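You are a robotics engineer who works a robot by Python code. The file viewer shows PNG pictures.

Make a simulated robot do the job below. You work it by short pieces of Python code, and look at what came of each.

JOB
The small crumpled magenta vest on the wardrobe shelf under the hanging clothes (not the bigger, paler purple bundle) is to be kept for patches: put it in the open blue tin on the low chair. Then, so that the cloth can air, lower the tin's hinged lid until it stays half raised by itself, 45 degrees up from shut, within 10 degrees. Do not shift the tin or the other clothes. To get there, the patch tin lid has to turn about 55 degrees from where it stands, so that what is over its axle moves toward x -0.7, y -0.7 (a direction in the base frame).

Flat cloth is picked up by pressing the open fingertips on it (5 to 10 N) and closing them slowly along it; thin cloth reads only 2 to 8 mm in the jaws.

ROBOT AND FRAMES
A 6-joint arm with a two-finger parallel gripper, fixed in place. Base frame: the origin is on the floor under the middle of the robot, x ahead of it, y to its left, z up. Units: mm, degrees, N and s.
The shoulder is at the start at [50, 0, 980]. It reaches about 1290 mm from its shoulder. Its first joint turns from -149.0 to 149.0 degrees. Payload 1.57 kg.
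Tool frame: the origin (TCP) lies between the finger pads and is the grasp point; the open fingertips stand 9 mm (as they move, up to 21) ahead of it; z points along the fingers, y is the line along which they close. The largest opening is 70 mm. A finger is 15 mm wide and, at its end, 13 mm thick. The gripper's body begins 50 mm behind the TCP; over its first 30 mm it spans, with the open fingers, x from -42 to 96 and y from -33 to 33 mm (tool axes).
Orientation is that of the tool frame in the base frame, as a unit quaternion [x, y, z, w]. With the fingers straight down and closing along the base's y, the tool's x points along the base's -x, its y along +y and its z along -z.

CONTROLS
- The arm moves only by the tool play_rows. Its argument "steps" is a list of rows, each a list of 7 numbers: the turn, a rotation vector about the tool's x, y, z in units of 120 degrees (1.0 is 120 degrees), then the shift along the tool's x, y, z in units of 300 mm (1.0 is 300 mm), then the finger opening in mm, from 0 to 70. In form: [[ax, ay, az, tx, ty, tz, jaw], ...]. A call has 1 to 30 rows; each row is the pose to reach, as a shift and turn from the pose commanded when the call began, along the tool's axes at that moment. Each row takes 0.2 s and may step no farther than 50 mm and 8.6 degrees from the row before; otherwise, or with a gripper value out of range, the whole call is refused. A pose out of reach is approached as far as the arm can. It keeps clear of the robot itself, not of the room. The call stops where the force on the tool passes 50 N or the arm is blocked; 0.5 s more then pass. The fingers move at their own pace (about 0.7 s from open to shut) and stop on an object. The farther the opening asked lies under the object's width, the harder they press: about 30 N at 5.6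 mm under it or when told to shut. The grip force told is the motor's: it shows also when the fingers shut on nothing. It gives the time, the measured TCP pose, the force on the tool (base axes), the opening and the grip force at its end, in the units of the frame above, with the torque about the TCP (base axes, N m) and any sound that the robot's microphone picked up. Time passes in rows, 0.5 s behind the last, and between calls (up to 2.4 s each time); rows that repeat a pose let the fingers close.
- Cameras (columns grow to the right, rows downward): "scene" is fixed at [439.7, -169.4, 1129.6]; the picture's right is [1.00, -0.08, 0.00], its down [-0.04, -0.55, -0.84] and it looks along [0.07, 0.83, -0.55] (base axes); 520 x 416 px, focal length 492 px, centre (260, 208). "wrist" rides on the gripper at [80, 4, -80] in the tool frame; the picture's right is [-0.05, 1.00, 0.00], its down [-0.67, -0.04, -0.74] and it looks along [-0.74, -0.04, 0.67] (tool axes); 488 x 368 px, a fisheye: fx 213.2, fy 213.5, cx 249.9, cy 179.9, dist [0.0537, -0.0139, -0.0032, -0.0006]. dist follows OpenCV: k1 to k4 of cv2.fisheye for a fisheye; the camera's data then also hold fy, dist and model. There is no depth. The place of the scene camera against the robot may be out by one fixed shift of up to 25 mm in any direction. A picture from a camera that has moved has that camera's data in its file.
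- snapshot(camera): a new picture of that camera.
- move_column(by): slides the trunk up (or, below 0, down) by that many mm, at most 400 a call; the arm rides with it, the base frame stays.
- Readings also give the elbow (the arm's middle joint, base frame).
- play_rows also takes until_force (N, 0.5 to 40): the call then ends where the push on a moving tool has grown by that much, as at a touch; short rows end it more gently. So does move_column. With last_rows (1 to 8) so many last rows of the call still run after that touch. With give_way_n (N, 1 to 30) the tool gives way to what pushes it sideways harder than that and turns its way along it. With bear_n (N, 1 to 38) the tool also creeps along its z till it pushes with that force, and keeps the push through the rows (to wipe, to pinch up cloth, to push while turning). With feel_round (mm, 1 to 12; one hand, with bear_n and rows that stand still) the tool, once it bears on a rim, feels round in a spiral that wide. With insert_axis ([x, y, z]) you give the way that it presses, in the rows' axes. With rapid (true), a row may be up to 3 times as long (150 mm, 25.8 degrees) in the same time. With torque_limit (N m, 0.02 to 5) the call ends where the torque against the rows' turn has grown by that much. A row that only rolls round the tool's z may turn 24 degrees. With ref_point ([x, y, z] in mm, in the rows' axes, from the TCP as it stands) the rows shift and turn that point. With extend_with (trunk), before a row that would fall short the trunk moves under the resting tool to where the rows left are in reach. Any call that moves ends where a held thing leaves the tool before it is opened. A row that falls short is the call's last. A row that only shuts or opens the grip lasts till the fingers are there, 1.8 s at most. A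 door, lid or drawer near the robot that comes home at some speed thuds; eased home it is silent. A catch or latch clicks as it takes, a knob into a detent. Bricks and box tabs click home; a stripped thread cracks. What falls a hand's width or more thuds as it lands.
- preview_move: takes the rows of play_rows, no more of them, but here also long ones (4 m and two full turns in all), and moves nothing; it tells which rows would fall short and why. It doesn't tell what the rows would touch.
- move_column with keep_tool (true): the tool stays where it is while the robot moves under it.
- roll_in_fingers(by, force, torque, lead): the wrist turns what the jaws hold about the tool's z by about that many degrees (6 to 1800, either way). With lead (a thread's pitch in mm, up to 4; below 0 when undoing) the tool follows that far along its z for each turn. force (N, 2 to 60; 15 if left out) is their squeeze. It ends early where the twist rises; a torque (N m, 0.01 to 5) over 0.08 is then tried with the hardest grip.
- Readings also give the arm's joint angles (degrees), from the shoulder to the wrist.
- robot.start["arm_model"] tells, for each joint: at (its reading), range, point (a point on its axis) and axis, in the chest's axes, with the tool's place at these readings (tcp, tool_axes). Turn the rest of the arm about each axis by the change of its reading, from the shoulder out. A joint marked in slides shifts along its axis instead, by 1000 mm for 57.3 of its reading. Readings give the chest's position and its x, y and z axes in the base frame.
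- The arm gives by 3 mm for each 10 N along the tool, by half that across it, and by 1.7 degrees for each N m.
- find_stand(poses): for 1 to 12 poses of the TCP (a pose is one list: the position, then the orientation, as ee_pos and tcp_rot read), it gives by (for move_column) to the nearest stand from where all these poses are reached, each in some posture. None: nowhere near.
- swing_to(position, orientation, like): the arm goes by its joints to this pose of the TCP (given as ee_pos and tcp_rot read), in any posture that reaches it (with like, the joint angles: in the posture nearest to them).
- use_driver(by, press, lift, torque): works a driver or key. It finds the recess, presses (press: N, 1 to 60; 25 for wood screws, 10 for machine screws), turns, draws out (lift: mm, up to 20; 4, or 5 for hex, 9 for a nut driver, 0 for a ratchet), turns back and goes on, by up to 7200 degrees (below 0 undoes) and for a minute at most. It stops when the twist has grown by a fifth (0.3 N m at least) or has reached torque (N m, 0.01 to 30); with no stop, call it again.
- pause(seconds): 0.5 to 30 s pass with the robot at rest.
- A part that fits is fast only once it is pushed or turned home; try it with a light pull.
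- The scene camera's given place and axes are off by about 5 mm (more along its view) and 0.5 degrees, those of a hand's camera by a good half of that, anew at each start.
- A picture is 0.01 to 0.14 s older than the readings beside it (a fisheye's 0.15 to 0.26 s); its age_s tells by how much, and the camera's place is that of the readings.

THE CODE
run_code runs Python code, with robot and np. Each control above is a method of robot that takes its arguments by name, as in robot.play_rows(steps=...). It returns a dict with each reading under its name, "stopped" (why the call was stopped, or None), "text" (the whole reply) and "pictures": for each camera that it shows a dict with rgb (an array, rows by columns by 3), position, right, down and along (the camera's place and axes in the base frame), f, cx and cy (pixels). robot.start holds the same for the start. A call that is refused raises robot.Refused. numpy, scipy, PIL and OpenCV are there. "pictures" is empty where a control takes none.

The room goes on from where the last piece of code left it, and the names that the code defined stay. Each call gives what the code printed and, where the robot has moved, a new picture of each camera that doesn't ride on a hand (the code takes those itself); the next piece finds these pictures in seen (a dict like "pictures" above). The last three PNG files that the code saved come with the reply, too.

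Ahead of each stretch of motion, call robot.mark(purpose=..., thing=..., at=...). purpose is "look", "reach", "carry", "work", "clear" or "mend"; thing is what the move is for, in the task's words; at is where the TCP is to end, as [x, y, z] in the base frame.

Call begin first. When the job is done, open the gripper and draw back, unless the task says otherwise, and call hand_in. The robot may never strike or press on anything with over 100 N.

Request:
begin()

```text
The code runs in /workdir/runs/start0.
clock: 0.0
ee_pos: [313.7, 541.6, 794.1]
tcp_rot: [0.0, 1.0, 0.0, 0.0]
force: [-0.8, 0.3, 0.4]
torque: [-0.03, -0.03, -0.03]
width: 69.6
finger_force: 0.1
joint angles: [-64.1, 0.0, 3.5, 3.5, -0.1, -90.0, 64.1]
elbow: [268.7, 451.2, 980.9]
trunk travel left (down, up): [-475.0, 495.0]
chest position: [-0.5, -0.1, 979.7]
chest axes: [[1.0, 0.0, 0.0002], [0.0, 1.0, -0.0001], [-0.0002, 0.0001, 1.0]]
at 0 s; pictures: scene
```

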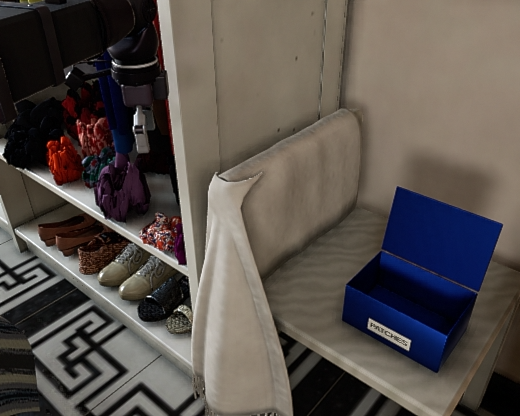

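```python
from PIL import Image
import json
print({k:v for k,v in robot.start.items() if k not in('pictures','text')})
s=robot.snapshot(camera='scene'); w=robot.snapshot(camera='wrist')
def save(p,name,k=2,box=None):
    im=Image.fromarray(p['rgb'])
    if box: im=im.crop(box)
    im.resize((int(im.width*k),int(im.height*k)),Image.LANCZOS).save(name)
S0=s['pictures']['scene'];W0=w['pictures']['wrist']
for p in (S0,W0): print({k:v for k,v in p.items() if k!='rgb'})
save(S0,'s.png',2.5);save(W0,'w.png',2.5)
```

```text
{'stopped': None, 'clock': 0.0, 'ee_pos': [313.7, 541.6, 794.1], 'tcp_rot': [0.0, 1.0, 0.0, 0.0], 'force': [-0.8, 0.3, 0.4], 'torque': [-0.03, -0.03, -0.03], 'width': 69.6, 'finger_force': 0.1, 'joint angles': [-64.1, 0.0, 3.5, 3.5, -0.1, -90.0, 64.1], 'elbow': [268.7, 451.2, 980.9], 'trunk travel left (down, up)': [-475.0, 495.0], 'chest position': [-0.5, -0.1, 979.7], 'chest axes': [[1.0, 0.0, 0.0002], [0.0, 1.0, -0.0001], [-0.0002, 0.0001, 1.0]], 'arm_model': {'at': [-64.13, 0.01, 3.52, 3.52, -0.09, -89.97, 64.15], 'range': [[-147.0, 147.0], [0.0, 0.0], [0.0, 18.0], [0.0, 18.0], [-164.0, 164.0], [-115.0, 115.0], [-172.0, 172.0]], 'point': [[50.1, -0.1, -109.9], [50.2, -0.1, 0.1], [234.1, 379.1, 0.1], [269.6, 452.4, 0.1], [269.6, 452.4, 0.1], [313.2, 542.4, 0.1], [313.3, 542.3, -64.9]], 'axis': [[-0.0002, 0.0001, -1.0], [0.0, 0.0, 0.0], [0.4364, 0.8998, 0.0], [0.4364, 0.8998, 0.0], [0.4364, 0.8998, 0.0], [0.8998, -0.4364, 0.0014], [0.0014, -0.0002, -1.0]], 'slides': [False, False, True, True, False, False, False], 'tcp': [313.5, 542.3, -186.0], 'tool_axes': [[-1.0, 0.0004, -0.0014], [0.0004, 1.0, -0.0002], [0.0014, -0.0002, -1.0]]}}
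{'position': array([ 439.7, -169.4, 1129.6]), 'right': array([ 0.9968, -0.0801,  0.    ]), 'down': array([-0.0438, -0.545 , -0.8373]), 'along': array([ 0.0671,  0.8346, -0.5468]), 'f': 491.6, 'cx': 260.0, 'cy': 208.0, 'age_s': 0.069}
{'position': array([233.2, 546.6, 874.4]), 'right': array([5.390e-02, 9.986e-01, 2.000e-04]), 'down': array([ 0.6652, -0.036 ,  0.7458]), 'along': array([ 0.7447, -0.0402, -0.6661]), 'f': 213.2, 'cx': 249.9, 'cy': 179.9, 'fy': 213.5, 'dist': array([ 0.0537, -0.0139, -0.0032, -0.0006]), 'model': 'fisheye', 'age_s': 0.224}
at 0 s; pictures: s.png, w.png
```

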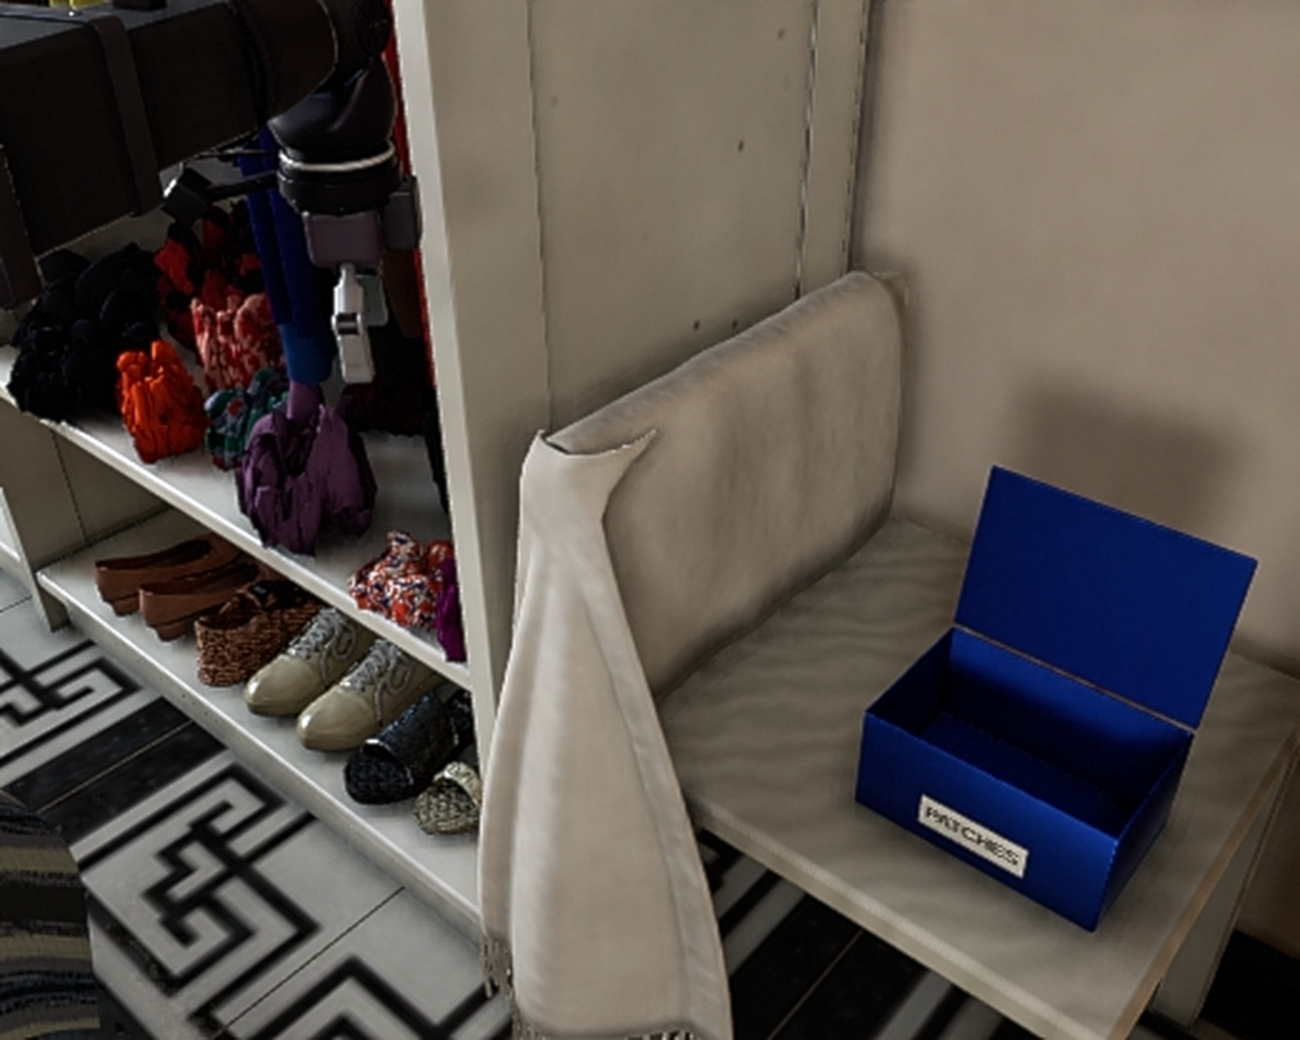

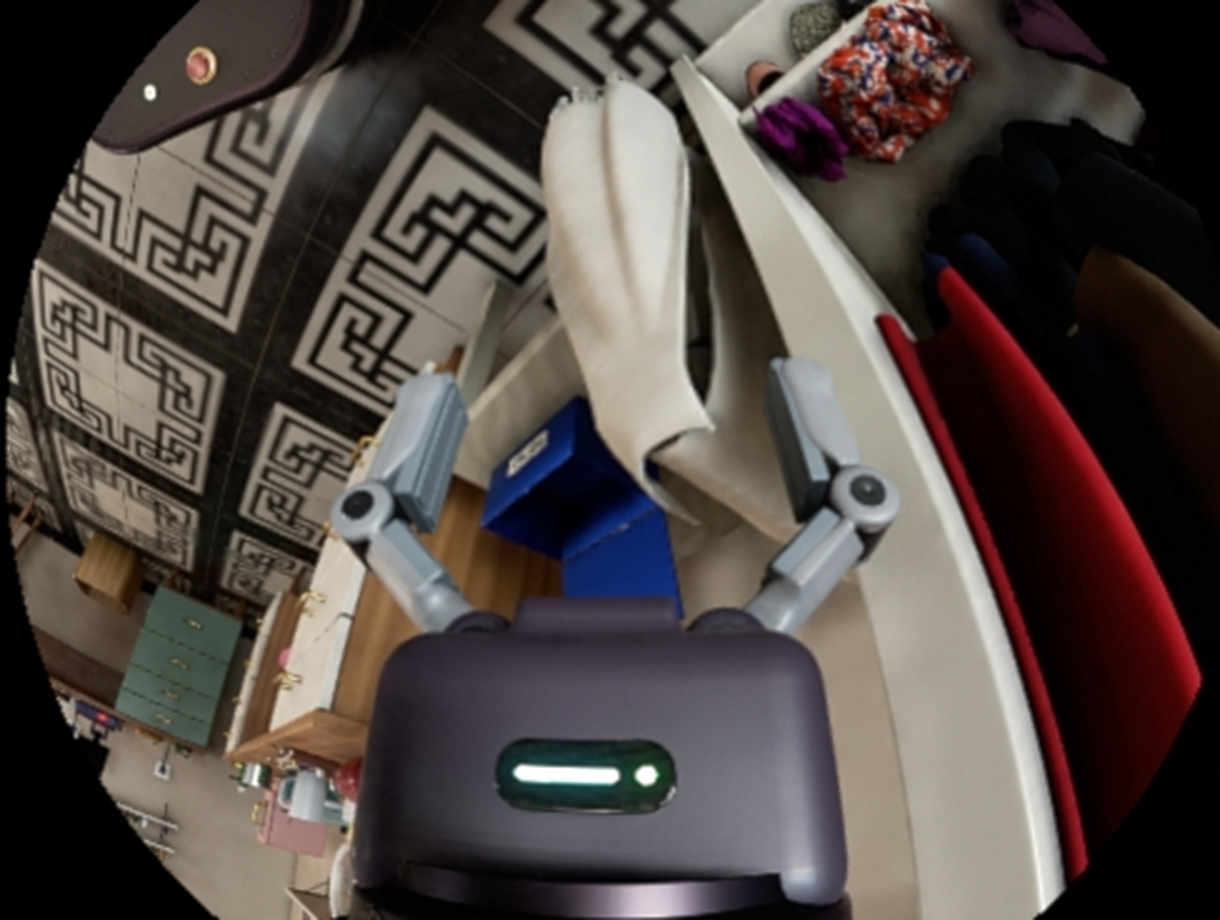

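```python
import cv2
from scipy.spatial.transform import Rotation as Rot
np.set_printoptions(precision=1,suppress=True)
def ray(p,u,v):
    if p.get('model')=='fisheye':
        x=(u-p['cx'])/p['f'];y=(v-p['cy'])/p['fy'];td=np.hypot(x,y);k=p['dist'];t=td
        for i in range(30):
            f=t*(1+k[0]*t**2+k[1]*t**4+k[2]*t**6+k[3]*t**8)-td
            t-=f/(1+3*k[0]*t**2+5*k[1]*t**4+7*k[2]*t**6+9*k[3]*t**8)
        d=np.array([x/td*np.sin(t),y/td*np.sin(t),np.cos(t)])
    else: d=np.array([(u-p['cx'])/p['f'],(v-p['cy'])/p['f'],1])
    d=d[0]*p['right']+d[1]*p['down']+d[2]*p['along']
    return np.array(p['position'],float),d/np.linalg.norm(d)
def proj(p,X):
    d=np.array(X,float)-p['position'];x,y,z=d@p['right'],d@p['down'],d@p['along']
    if p.get('model')=='fisheye':
        r=np.hypot(x,y);t=np.arctan2(r,z);k=p['dist'];td=t*(1+k[0]*t**2+k[1]*t**4+k[2]*t**6+k[3]*t**8)
        return np.array([p['cx']+p['f']*td*x/r,p['cy']+p['fy']*td*y/r])
    return np.array([p['cx']+p['f']*x/z,p['cy']+p['f']*y/z])
def tri(*obs):
    A=np.zeros((3,3));b=np.zeros(3);rs=[ray(*o) for o in obs]
    for o,d in rs:
        M=np.eye(3)-np.outer(d,d);A+=M;b+=M@o
    X=np.linalg.solve(A,b)
    return X,[round(float(np.linalg.norm(np.cross(X-o,d))),1) for o,d in rs]
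def onz(p,u,v,z):
    o,d=ray(p,u,v);return o+d*(z-o[2])/d[2]
from PIL import ImageDraw
def zoom(p,name,box,k,gamma=0.7,grid=10,pts=None):
    a=(255*(p['rgb']/255.)**gamma).astype(np.uint8)
    im=Image.fromarray(a).crop(box);im=im.resize((im.width*k,im.height*k),Image.BICUBIC)
    d=ImageDraw.Draw(im)
    if grid:
        for u in range((box[0]+grid-1)//grid*grid,box[2],grid):
            X=(u-box[0]+.5)*k;d.line([(X,0),(X,8)],fill='yellow');d.text((X+2,8),str(u),fill='yellow')
            for v in range((box[1]+grid-1)//grid*grid,box[3],grid):
                Y=(v-box[1]+.5)*k;d.ellipse([X-1,Y-1,X+1,Y+1],fill='yellow')
        for v in range((box[1]+grid-1)//grid*grid,box[3],grid):
            Y=(v-box[1]+.5)*k;d.text((2,Y-5),str(v),fill='yellow')
    if pts is not None:
        for X in pts:
            u,v=proj(p,X);x=(u-box[0]+.5)*k;y=(v-box[1]+.5)*k;d.ellipse([x-3,y-3,x+3,y+3],outline='lime')
    im.save(name)
zoom(S0,'a.png',(90,130,230,300),7)
zoom(W0,'b.png',(250,0,420,140),7)
zoom(S0,'c.png',(330,175,520,385),6,0.55)
print(proj(S0,[313.7,541.6,785]))
print(tri((S0,180,232),(W0,315,50)))
print('floral',tri((S0,161,228),(W0,357,32)))
```

```text
[144.  148.6]
(array([330.2, 648. , 537. ]), [13.6, 13.6])
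floral (array([289.8, 727.8, 498.8]), [3.4, 3.4])
at 0 s; pictures: a.png, b.png, c.png
```

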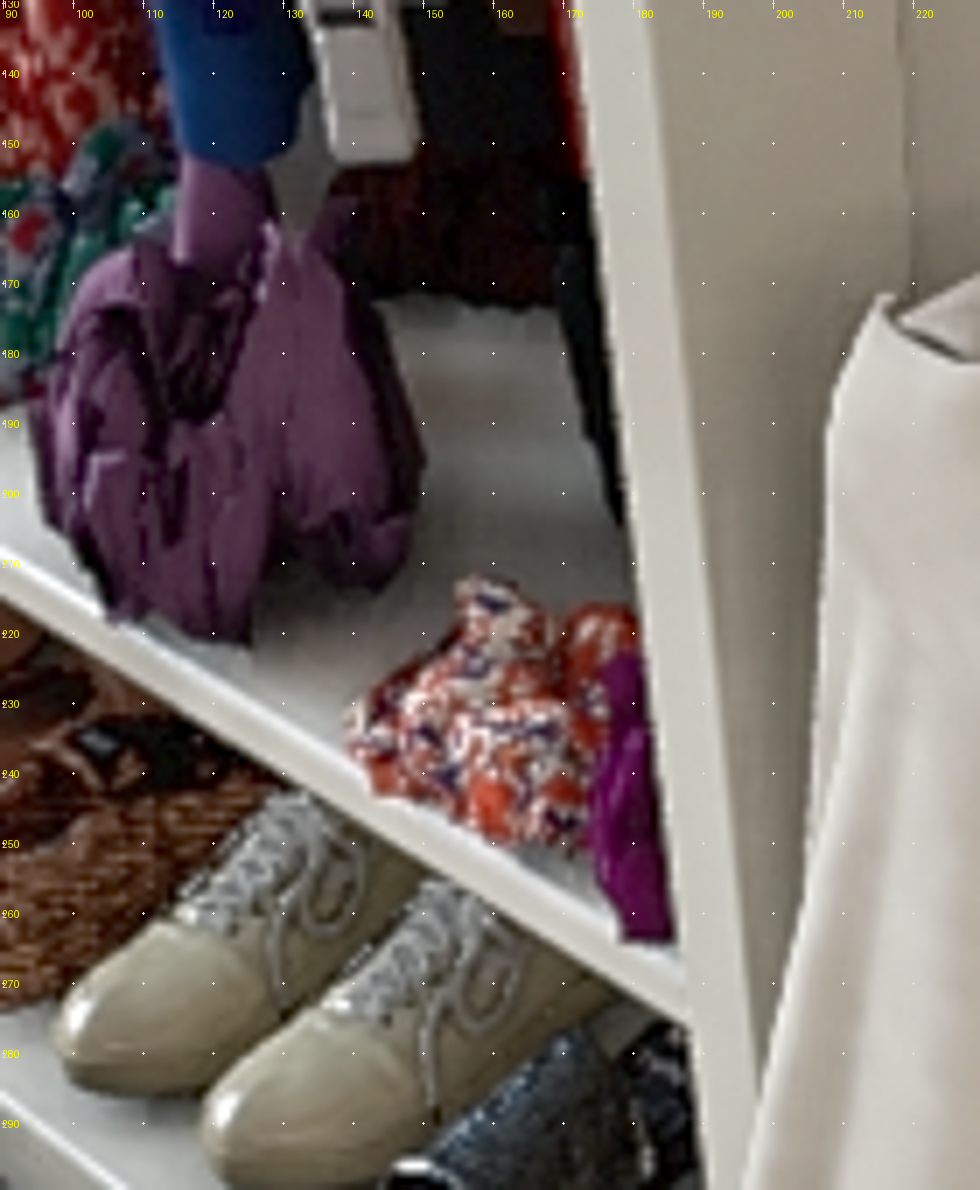

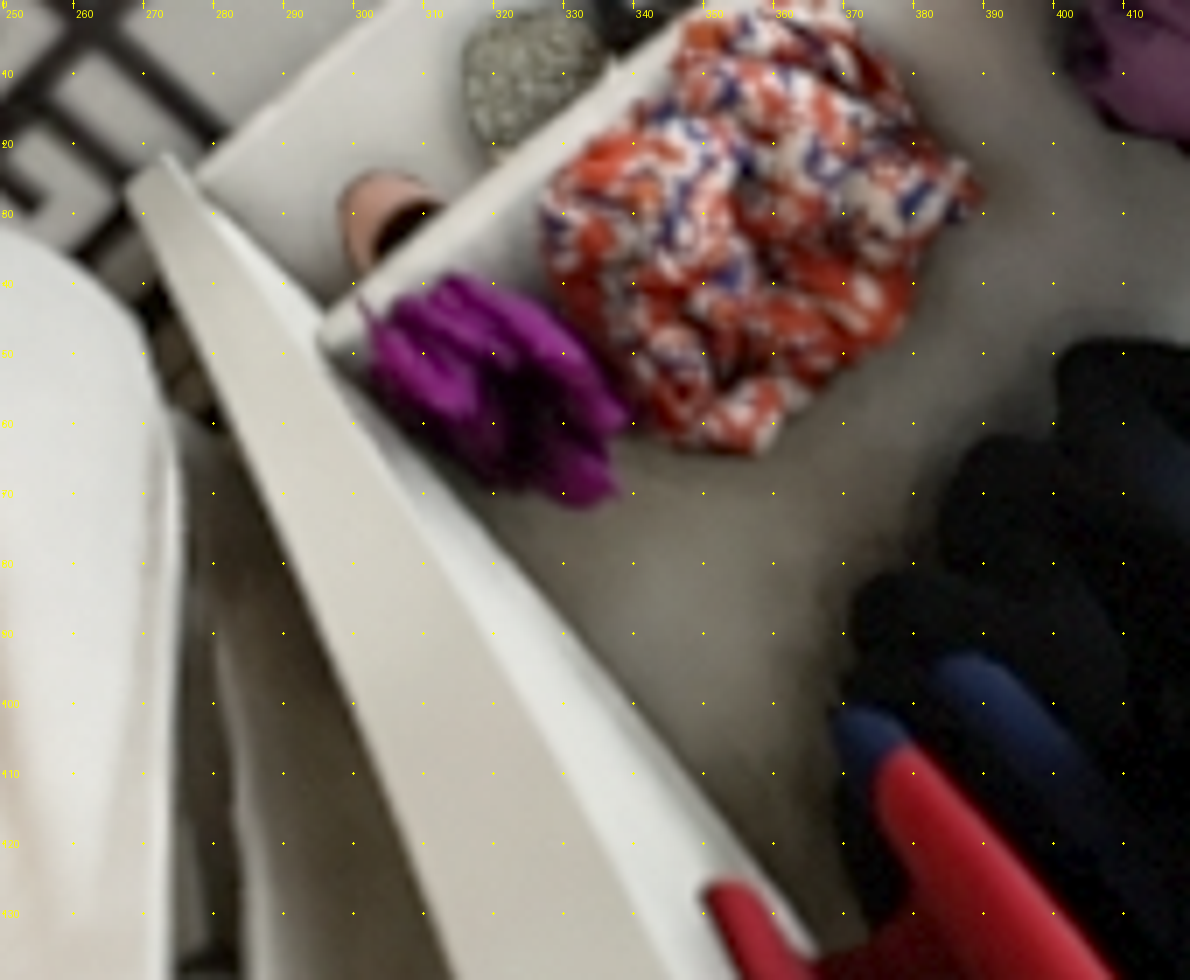

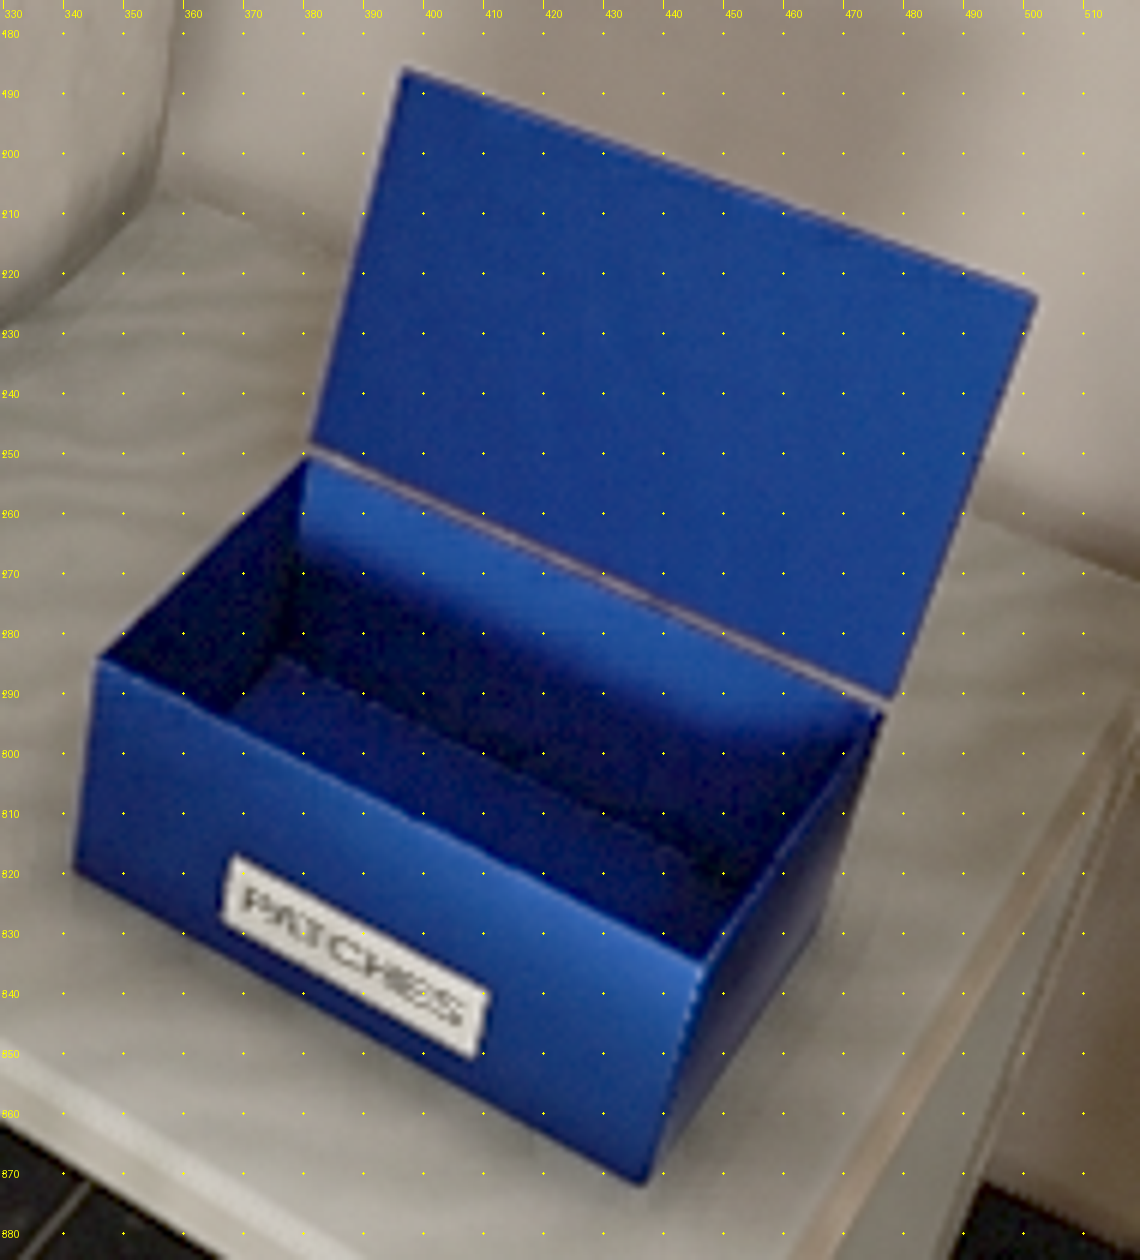

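```python
zoom(W0,'a.png',(170,130,310,260),8,0.55)
zoom(S0,'b.png',(0,0,240,200),5,0.5,grid=20)
zoom(W0,'c.png',(260,0,488,368),4,0.5,grid=20)
def plane(p,a,b):
    o,d1=ray(p,*a);_,d2=ray(p,*b);n=np.cross(d1,d2);return n/np.linalg.norm(n),o
def line2(P1,P2,z=None):
    n1,o1=P1;n2,o2=P2;d=np.cross(n1,n2);d/=np.linalg.norm(d)
    X=np.linalg.solve(np.array([n1,n2,d]),[n1@o1,n2@o2,d@np.array([300,650,500])]);return X,d
X,d=line2(plane(S0,(90,208),(187,268)),plane(W0,(296,48),(346,5)));print(X,d*100)
for z in (440,460,480,500):
    print(z,onz(S0,90,208,z),onz(S0,187,268,z),onz(W0,296,48,z),onz(W0,346,5,z))
```

```text
[296.2 646.1 500.9] [ 71.7 -69.6  -2. ]
440 [ 89.6 918.1 440. ] [348.  659.4 440. ] [338.3 631.1 440. ] [243.4 724.4 440. ]
460 [ 99.8 886.6 460. ] [350.7 635.3 460. ] [333.5 627.2 460. ] [242.9 716.2 460. ]
480 [109.9 855.  480. ] [353.4 611.3 480. ] [328.7 623.3 480. ] [242.4 708.  480. ]
500 [120.1 823.5 500. ] [356.  587.3 500. ] [323.8 619.4 500. ] [242.  699.9 500. ]
at 0 s; pictures: a.png, b.png, c.png
```

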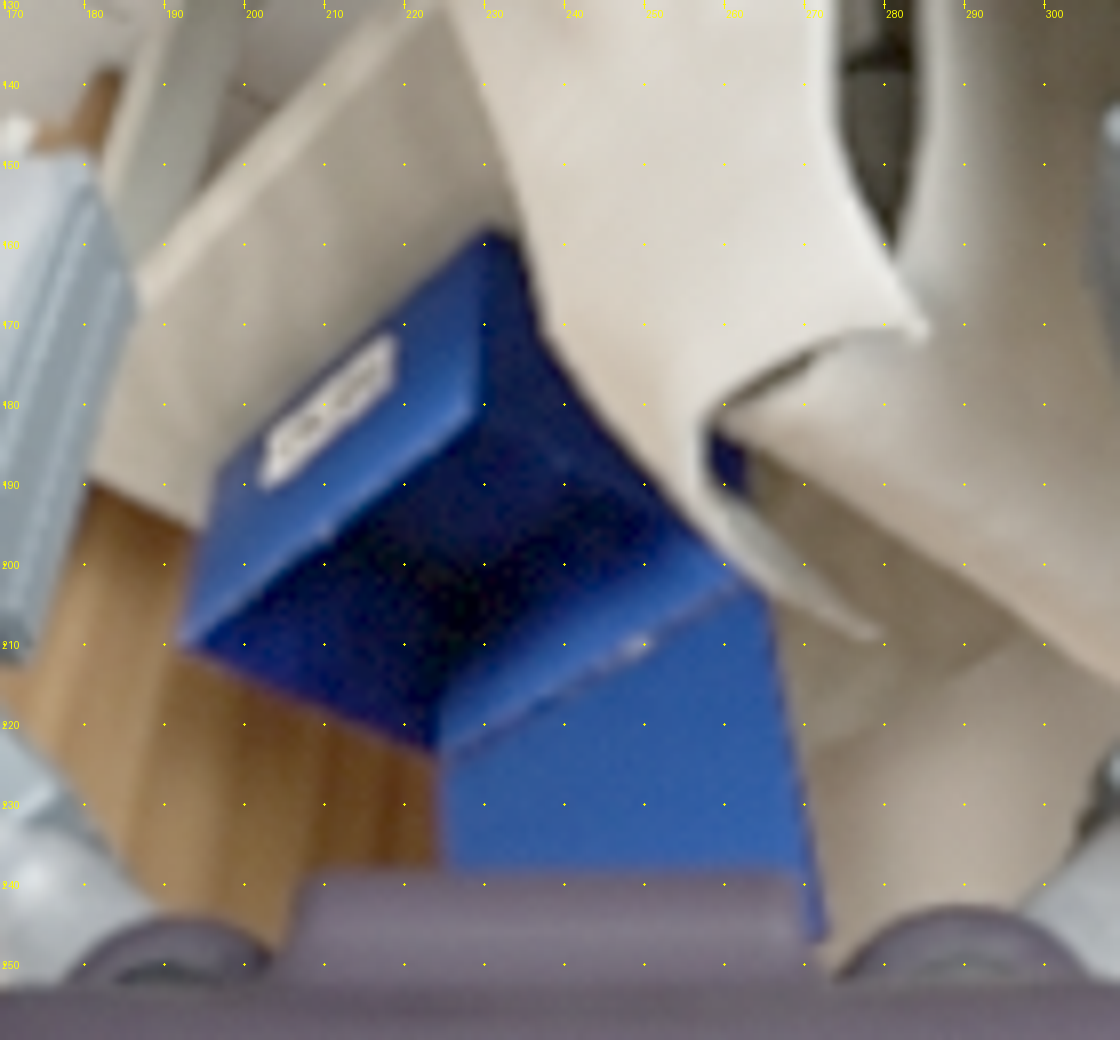

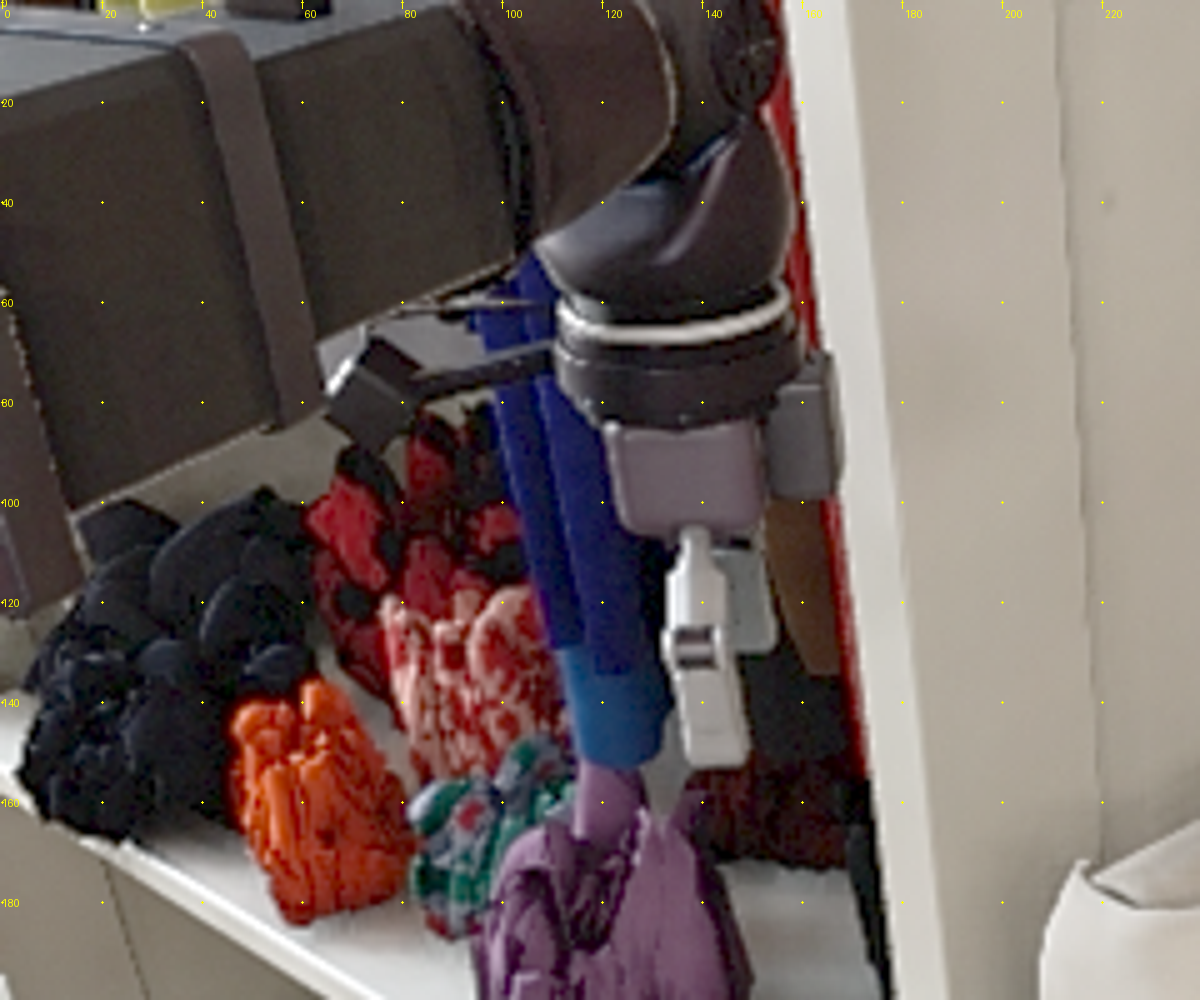

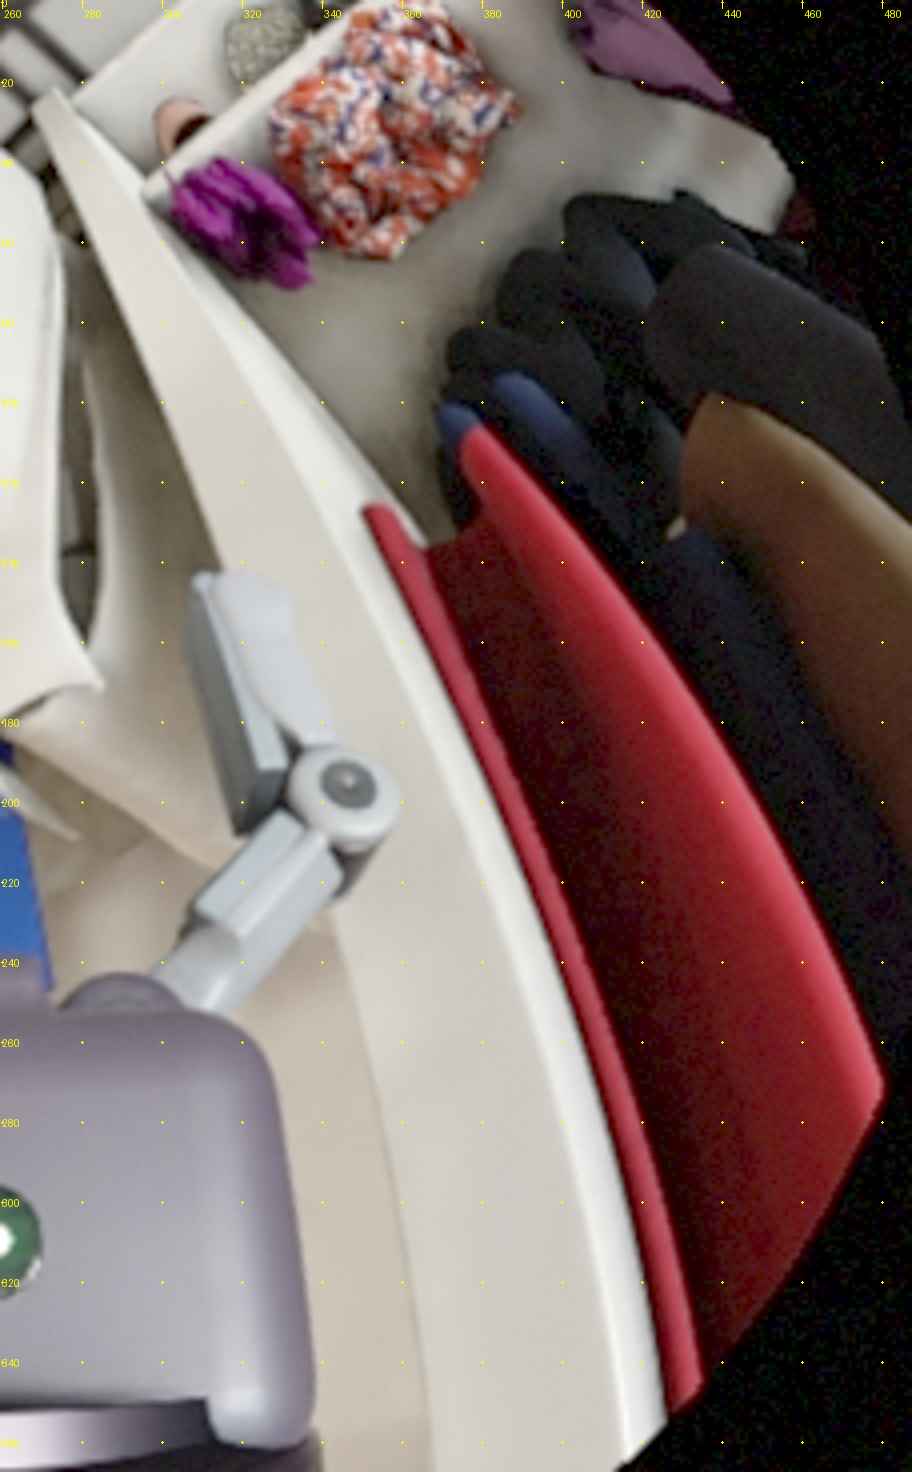

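```python
pairs={'FLt':((346,283.5),(229,181)),'FRt':((446.5,335),(192,210)),'BRt':((476.5,293),(224,223.5)),'FLb':((342,319.5),(230,158)),'FRb':((437,372),(197,188.5)),'lab1':((368,316.5),(218.5,177)),'lab2':((411,339.5),(202.5,190.5)),'BLt':((381,250.5),(263,202)),'scarf':((216,171.5),(285.5,170.5)),'scarf2':((262,172),(279,209))}
for k,(a,b) in pairs.items(): print(k,tri((S0,*a),(W0,*b)))
for X in ([306.2,500,785],[321.2,500,785],[306.2,577,785],[321.2,577,785],[233.2,546.6,874.4]): print(X,proj(S0,X),proj(W0,X))
# panel front face edges
print('inner edge',line2(plane(S0,(158,0),(187,270)),plane(W0,(273,22),(345,138))))
print('outer edge',line2(plane(S0,(170,0),(197,280)),plane(W0,(268,27),(314,138))))
for u,v in ((273,22),(300,60),(345,138),(390,230),(413,340),(268,27),(290,80),(314,138),(345,235),(366,360)):
    o,d=ray(W0,u,v);print((u,v),np.degrees(np.arctan2(d[1],d[0])),d*100, onz(W0,u,v,0))
for u,v in ((158,0),(173,130),(187,270),(170,0),(183,130),(197,280)):
    o,d=ray(S0,u,v);print((u,v),np.degrees(np.arctan2(d[1],d[0])))
```

```text
FLt (array([639.5, 476.6, 526.1]), [11.3, 11.3])
FRt (array([770.7, 343.7, 525.1]), [12.6, 12.6])
BRt (array([860.7, 431.2, 523.8]), [14.7, 14.7])
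FLb (array([639.1, 473.5, 439.9]), [10.9, 10.9])
FRb (array([773.7, 344.7, 435.5]), [11.8, 11.8])
lab1 (array([675. , 439.2, 478.5]), [11.7, 11.7])
lab2 (array([733.1, 379.8, 478.9]), [12.3, 12.3])
BLt (array([729.5, 561.4, 529. ]), [10.6, 10.6])
scarf (array([417.9, 582.3, 708.1]), [9.4, 9.4])
scarf2 (array([499.6, 578.7, 705.8]), [8.4, 8.4])
[306.2, 500, 785] [135.7 161.1] [174.6 150.8]
[321.2, 500, 785] [145.8 160.7] [181.8 169.4]
[306.2, 577, 785] [141.8 139.1] [312.7 144.7]
[321.2, 577, 785] [151.1 138.8] [308.9 164.4]
code2:19: RuntimeWarning: invalid value encountered in scalar divide
  return np.array([p['cx']+p['f']*td*x/r,p['cy']+p['fy']*td*y/r])
[233.2, 546.6, 874.4] [81.1 94.2] [nan nan]
inner edge (array([350.7, 630.8, 499.9]), array([-0., -0.,  1.]))
outer edge (array([371.3, 609.3, 499.9]), array([-0., -0.,  1.]))
(273, 22) 36.65318247356674 [ 12.1   9.  -98.8] [340.6 626.5   0. ]
(300, 60) 35.76681622716823 [ 28.1  20.3 -93.8] [495.5 735.5   0. ]
(345, 138) 35.2296280411665 [ 55.9  39.5 -72.9] [ 903.  1019.6    0. ]
(390, 230) 36.453768565386284 [ 75.1  55.5 -35.8] [2065.7 1900.3   -0. ]
(413, 340) 35.00413047042266 [81.4 57.  10.7] [-6393.  -4093.8     0. ]
(268, 27) 25.652876813489147 [ 14.3   6.9 -98.7] [360.  607.5   0. ]
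(290, 80) 23.260728061025926 [ 36.9  15.9 -91.6] [585.5 698.    0. ]
(314, 138) 23.99998116134123 [ 58.7  26.1 -76.7] [902.4 844.6   0. ]
(345, 235) 24.29741516067225 [ 83.5  37.7 -40. ] [2060.6 1371.6    0. ]
(366, 360) 23.771352842643584 [90.6 39.9 14. ] [-5408.8 -1938.4     0. ]
(158, 0) 96.39188376320136
(173, 130) 96.24581907600006
(187, 270) 96.3420683733075
(170, 0) 95.12541851435041
(183, 130) 95.02433385236742
(197, 280) 95.00930287402355
at 0 s; pictures: none, as the robot has not moved
```

```python
from scipy.optimize import least_squares
def adj(p,x):
    q=dict(p);R=Rot.from_rotvec(np.radians(x[3:6]));q['position']=p['position']+x[:3]
    for k in('right','down','along'):q[k]=R.apply(p[k])
    return q
fing=[([306.2,496,785],(137,152.5)),([321.2,496,785],(148.5,152)),([321.2,577,785],(154.5,129.5))]
keys=[k for k in pairs if k!='scarf2']
def res(x):
    S=adj(S0,x[:6]);W=adj(W0,x[6:12]);r=[]
    for k in keys:
        a,b=pairs[k];X,_=tri((S,*a),(W,*b));r+=list(proj(S,X)-a)+list(proj(W,X)-b)
    for X,uv in fing:r+=list((proj(S,X)-uv)/1.5)
    r+=list(x[:3]/15)+list(x[3:6]/.4)+list(x[6:9]/2.5)+list(x[9:12]/.3)
    return np.array(r)
o=least_squares(res,np.zeros(12));print(o.x,res(o.x))
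xs=o.x[:6];S=adj(S0,xs);W=adj(W0,o.x[6:])
for k,(a,b) in pairs.items(): print(k,tri((S,*a),(W,*b)))
print('shelf',line2(plane(S,(90,208),(187,268)),plane(W,(296,48),(346,5))))
print('inner edge',line2(plane(S,(158,0),(187,270)),plane(W,(273,22),(345,138))))
print('outer edge',line2(plane(S,(170,0),(197,280)),plane(W,(268,27),(314,138))))
print('floral',tri((S,160,214),(W,385,27)))
```

```text
[ -5.3  -3.  -15.   -0.1   0.4  -0.2   0.8   0.6   1.2  -0.   -0.3   0.2] [-0.   0.1 -0.   0.1 -0.2  0.2  0.   0.1 -0.5  0.9  0.2  0.5  0.1 -0.1
 -0.1 -0.1  0.2 -0.2 -0.1 -0.1 -0.1  0.1  0.   0.1 -0.1  0.2  0.   0.1
  0.4 -0.6 -0.2 -0.4  0.   0.  -0.   0.   0.8 -0.1 -0.1 -0.1 -0.5 -0.1
 -0.4 -0.2 -1.  -0.2  1.  -0.4  0.3  0.2  0.5 -0.1 -0.9  0.5]
FLt (array([638. , 473.3, 519.2]), [0.2, 0.2])
FRt (array([767.9, 340.4, 519.4]), [0.4, 0.4])
BRt (array([857.5, 428.4, 517.7]), [1.8, 1.8])
FLb (array([637.7, 470.1, 432.7]), [0.3, 0.3])
FRb (array([770.9, 341.2, 429.9]), [0.5, 0.5])
lab1 (array([673.2, 435.7, 471.8]), [0.3, 0.3])
lab2 (array([730.7, 376.2, 472.9]), [0.4, 0.4])
BLt (array([727.2, 558.6, 522.3]), [1.3, 1.3])
scarf (array([417.4, 580.3, 700.1]), [0.0, 0.0])
scarf2 (array([498. , 576.1, 699. ]), [1.8, 1.8])
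shelf (array([307. , 660.4, 451.8]), array([ 0.7, -0.7, -0. ]))
inner edge (array([343.5, 624.8, 499.8]), array([0., 0., 1.]))
outer edge (array([363.7, 605.7, 499.6]), array([ 0., -0.,  1.]))
floral (array([274.2, 798.1, 473. ]), [1.8, 1.8])
at 0 s; pictures: none, as the robot has not moved
```

```python
N=np.array([1,1,0])/2**.5;T=np.array([-1,1,0])/2**.5;Z=np.array([0,0,1.])
def B(n,t,z):return n*N+t*T+z*Z
def ntz(X):return np.array([X@N,X@T,X[2]])
print('red',ntz(tri((S,172,155),(W,352,126))[0]),tri((S,172,155),(W,352,126))[1])
print('brown',ntz(tri((S,162,134),(W,437,98))[0]),tri((S,162,134),(W,437,98))[1])
for z in(452,490,520):
    print(z,[ntz(onz(W,u,v,z)) for u,v in((302,44),(314,39),(338,58),(336,71),(318,68),(304,55),(327,30),(345,62))])
print([ntz(onz(S,u,v,452)) for u,v in((178,263),(185,263),(170,251),(178,205))])
print('scarf',[ntz(onz(W,u,v,z)) for u,v,z in((245,32,300),(220,45,300),(274,65,400),(275,150,650))])
cur={'p':np.array(robot.start['ee_pos']),'R':Rot.from_quat(robot.start['tcp_rot'])}
def upd(r):
    cur['p']=np.array(r['ee_pos'],float);cur['R']=Rot.from_quat(r['tcp_rot']);cur['r']=r
    print({k:r[k] for k in('stopped','clock','ee_pos','tcp_rot','force','torque','width','finger_force','joint angles','chest position') if k in r},'ntz',ntz(cur['p']))
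    return r
def row(p,R,jaw):
    return list((cur['R'].inv()*R).as_rotvec(degrees=True)/120)+list(cur['R'].inv().apply(np.array(p)-cur['p'])/300)+[float(jaw)]
def ori(pitch,lean,yaw=0):
    R0=Rot.from_euler('z',45+yaw,degrees=True)*Rot.from_quat([0,1,0,0])
    return Rot.from_rotvec(-np.radians(lean)*N)*Rot.from_rotvec(-np.radians(pitch)*T)*R0
Rg=ori(30,12);print([ntz(v)*100 for v in Rg.as_matrix().T])
Pg=B(735,245,490);Pp=Pg-110*Rg.apply([0,0,1]);print(ntz(Pp),ntz(Pp-186*Rg.apply([0,0,1])))
for dz in(-20,-50,-100):
    print(robot.preview_move(steps=[row(cur['p']+[0,0,dz],cur['R'],70)])['text'])
print(robot.preview_move(steps=[row(Pp,Rg,70)])['text'])
print(robot.find_stand(poses=[list(Pp)+list(Rg.as_quat()),list(Pg)+list(Rg.as_quat())])['text'])
```

```text
red [692.2 209.1 710.7] [4.4, 4.4]
brown [747.6 308.6 699.1] [0.5, 0.5]
452 [array([686.6, 219.9, 452. ]), array([694.7, 243.9, 452. ]), array([757.8, 256.6, 452. ]), array([778.1, 236.3, 452. ]), array([746.9, 211.3, 452. ]), array([706.1, 207.9, 452. ]), array([697.7, 274.9, 452. ]), array([774.7, 263.2, 452. ])]
490 [array([674.5, 220.1, 490. ]), array([682. , 241.9, 490. ]), array([739.4, 253.5, 490. ]), array([757.9, 235. , 490. ]), array([729.5, 212.2, 490. ]), array([692.3, 209.1, 490. ]), array([684.7, 270.1, 490. ]), array([754.8, 259.5, 490. ])]
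520 [array([665. , 220.2, 520. ]), array([671.9, 240.3, 520. ]), array([724.8, 251. , 520. ]), array([741.9, 233.9, 520. ]), array([715.7, 212.9, 520. ]), array([681.4, 210.1, 520. ]), array([674.4, 266.3, 520. ]), array([739. , 256.5, 520. ])]
[array([682.5, 223.9, 452. ]), array([692. , 212.6, 452. ]), array([698.8, 267.9, 452. ]), array([833.9, 393.2, 452. ])]
scarf [array([608.8, 140.7, 300. ]), array([582.9,  73.3, 300. ]), array([695.4, 142.5, 400. ]), array([707.1, 102. , 650. ])]
[array([-86.6, -10.4, -48.9]), array([ -0. ,  97.8, -20.8]), array([ 50. , -18. , -84.7])]
[680.  264.8 583.2] [587.  298.3 740.7]
would fall short: row 1 (row 1: the arm can't take that pose from this posture; short by 20.0 mm and 0.0 degrees; no clear posture reaches the last pose from here; with extend_with the robot looks for a place from which the rows are in reach)
would fall short: row 1 (row 1: the arm can't take that pose from this posture; short by 49.0 mm and 0.0 degrees; the last pose is in reach with the trunk moved by -50.0 mm; with extend_with the robot looks for a place from which the rows are in reach)
would fall short: row 1 (row 1: the arm can't take that pose from this posture; short by 99.0 mm and 0.0 degrees; the last pose is in reach with the trunk moved by -100.0 mm; with extend_with the robot looks for a place from which the rows are in reach)
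would fall short: row 1 (row 1: the arm can't take that pose from this posture; short by 246.0 mm and 57.0 degrees; no clear posture reaches the last pose from here; with extend_with the robot looks for a place from which the rows are in reach)
by: None
at 0 s; pictures: scene
```

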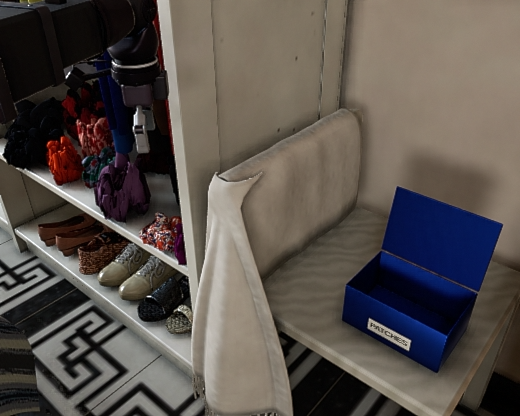

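```python
print('panel/shelf',[ntz(onz(W,u,v,452)) for u,v in((296,49),(310,64),(330,90),(350,117),(364,134))])
print('striped',[(z,onz(S,5,318,z),onz(S,33,350,z),onz(S,38,410,z)) for z in(0,200,400,600)])
print('seat',[ntz(onz(S,u,v,431)) for u,v in((356,206),(494,258),(519,270),(515,290),(445,410),(275,320))])
print('tin',{k:ntz(tri((S,*a),(W,*b))[0]) for k,(a,b) in pairs.items()})
zoom(S0,'a.png',(0,260,200,416),5,0.5,grid=20)
print(proj(S,[313.5,542.3,980]))
```

```text
panel/shelf [array([686.1, 204.6, 452. ]), array([728.9, 204.5, 452. ]), array([805.3, 200.1, 452. ]), array([899.1, 197.1, 452. ]), array([973.4, 200.1, 452. ])]
striped [(0, array([-270.5,  976.8,    0. ]), array([-145.7,  839.6,    0. ]), array([-74.1, 638.7,   0. ])), (200, array([-144. ,  770.6,  200. ]), array([-41.6, 658. , 200. ]), array([ 17.1, 493.2, 200. ])), (400, array([-17.6, 564.4, 400. ]), array([ 62.5, 476.5, 400. ]), array([108.3, 347.7, 400. ])), (600, array([108.9, 358.2, 600. ]), array([166.6, 294.9, 600. ]), array([199.6, 202.1, 600. ]))]
seat [array([1141.1,   66. ,  431. ]), array([1152.2, -274. ,  431. ]), array([1145.1, -328.2,  431. ]), array([1075.7, -341.1,  431. ]), array([ 724.4, -343.3,  431. ]), array([702.7, -21.8, 431. ])]
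tin {'FLt': array([ 785.8, -116.5,  519.2]), 'FRt': array([ 783.6, -302.3,  519.4]), 'BRt': array([ 909.3, -303.4,  517.7]), 'FLb': array([ 783.4, -118.5,  432.7]), 'FRb': array([ 786.4, -303.9,  429.9]), 'lab1': array([ 784.1, -167.9,  471.8]), 'lab2': array([ 782.7, -250.6,  472.9]), 'BLt': array([ 909.1, -119.2,  522.3]), 'scarf': array([705.5, 115.2, 700.1]), 'scarf2': array([759.5,  55.2, 699. ])}
[127.2   6.4]
at 0 s; pictures: a.png
```

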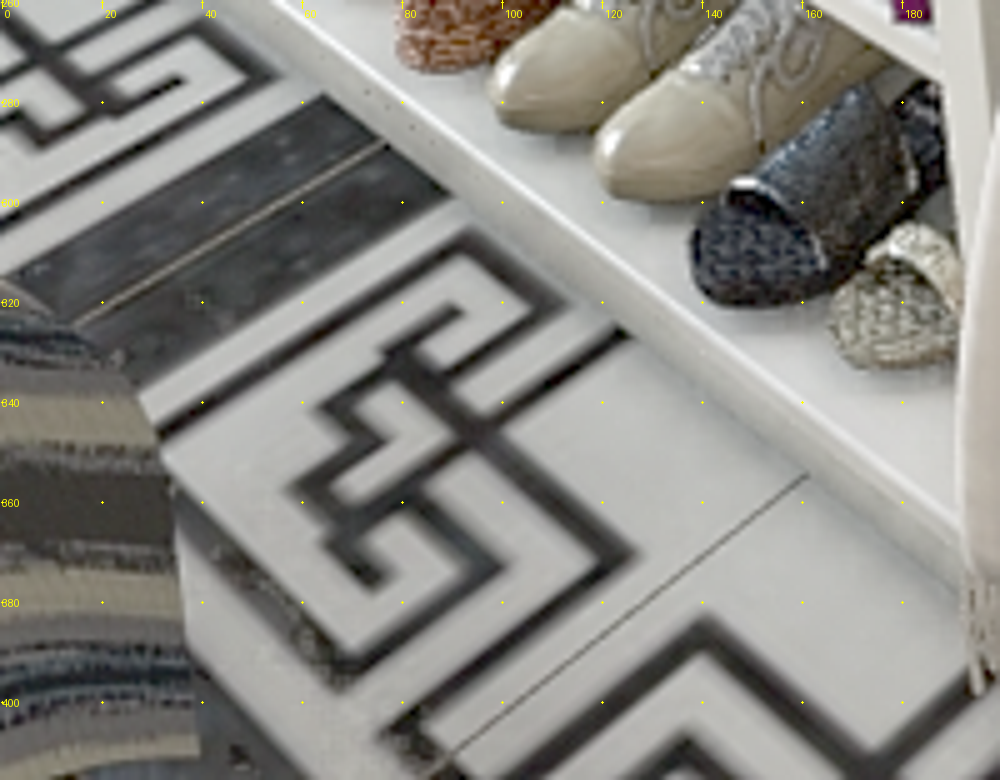

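```python
from scipy.spatial.transform import Slerp
LW=186.1
def wc(p,R):return np.array(p)-LW*R.apply([0,0,1])
def ease(s):return s*s*(3-2*s)
def level_rows(p1,R1,jaw,n,j0=None):
    # wrist centre stays at its height; p1 gives the TCP's x,y
    w0=wc(cur['p'],cur['R']);w1=wc(p1,R1);w1[2]=w0[2]
    sl=Slerp([0,1],Rot.concatenate([cur['R'],R1]));rows=[]
    for i in range(1,n+1):
        s=ease(i/n);R=sl(s);p=w0+(w1-w0)*s+LW*R.apply([0,0,1])
        rows.append(row(p,R,jaw))
    return rows,p
R1=ori(35,10);P1=B(630,250,515)
rows,pe=level_rows(P1,R1,60,12);print(ntz(pe),ntz(wc(pe,R1)))
print(robot.preview_move(steps=rows)['text'])
print(robot.find_stand(poses=[list(P1)+list(R1.as_quat())])['text'])
# knuckle of near finger
o_,d_=ray(W0,145,204);X=o_+d_*((306.2-o_[0])/d_[0]);print('knuckle',cur['R'].inv().apply(X-cur['p']))
for uv in((132,204),(161,151),(179,150),(187,167),(346,196),(359,196),(331,147),(309,144),(255,255),(158,262),(322,262)):
    o_,d_=ray(W0,*uv);X=o_+d_*((306.2-o_[0])/d_[0]);print(uv,cur['R'].inv().apply(X-cur['p']))
```

```text
[630.  250.  830.1] [523.3 276.5 980.2]
every row is in reach
by: None
knuckle [  7.5 -47.6 -27.6]
(132, 204) [  7.5 -55.  -27.6]
(161, 151) [  7.5 -50.5   9.9]
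(179, 150) [  7.5 -39.    9.5]
(187, 167) [  7.5 -31.2  -4.6]
(346, 196) [  7.5  43.6 -26.6]
(359, 196) [  7.5  49.9 -27. ]
(331, 147) [ 7.5 45.4  6.9]
(309, 144) [ 7.5 33.5  9.7]
(255, 255) [  7.5   2.9 -51.2]
(158, 262) [  7.5 -33.7 -54.9]
(322, 262) [  7.5  26.7 -55.3]
at 0 s; pictures: scene
```

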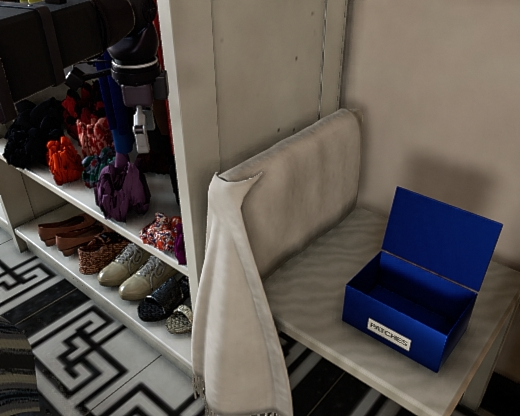

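```python
print(robot.find_stand(poses=[list(B(630,250,530))+list(R1.as_quat())])['text'])
robot.mark(purpose='reach',thing='magenta vest',at=[float(v) for v in B(630,250,530)])
rows,pe=level_rows(P1,R1,70,12)
r=upd(robot.play_rows(steps=rows))
W1=robot.snapshot(camera='wrist')['pictures']['wrist'];S1=robot.snapshot(camera='scene')['pictures']['scene']
save(W1,'w.png',2.5)
```

```text
by: -300.0
{'stopped': None, 'clock': 2.8, 'ee_pos': [269.1, 622.4, 830.5], 'tcp_rot': [-0.387, 0.867, 0.039, 0.31], 'force': [0.5, 0.1, 1.0], 'torque': [0.03, -0.01, 0.0], 'width': 69.6, 'finger_force': 0.0, 'joint angles': [-77.6, 0.0, 2.8, 2.8, -28.0, -65.8, 35.5], 'chest position': [-0.5, -0.2, 979.5]} ntz [630.4 249.8 830.5]
at 3 s; pictures: scene, w.png
```

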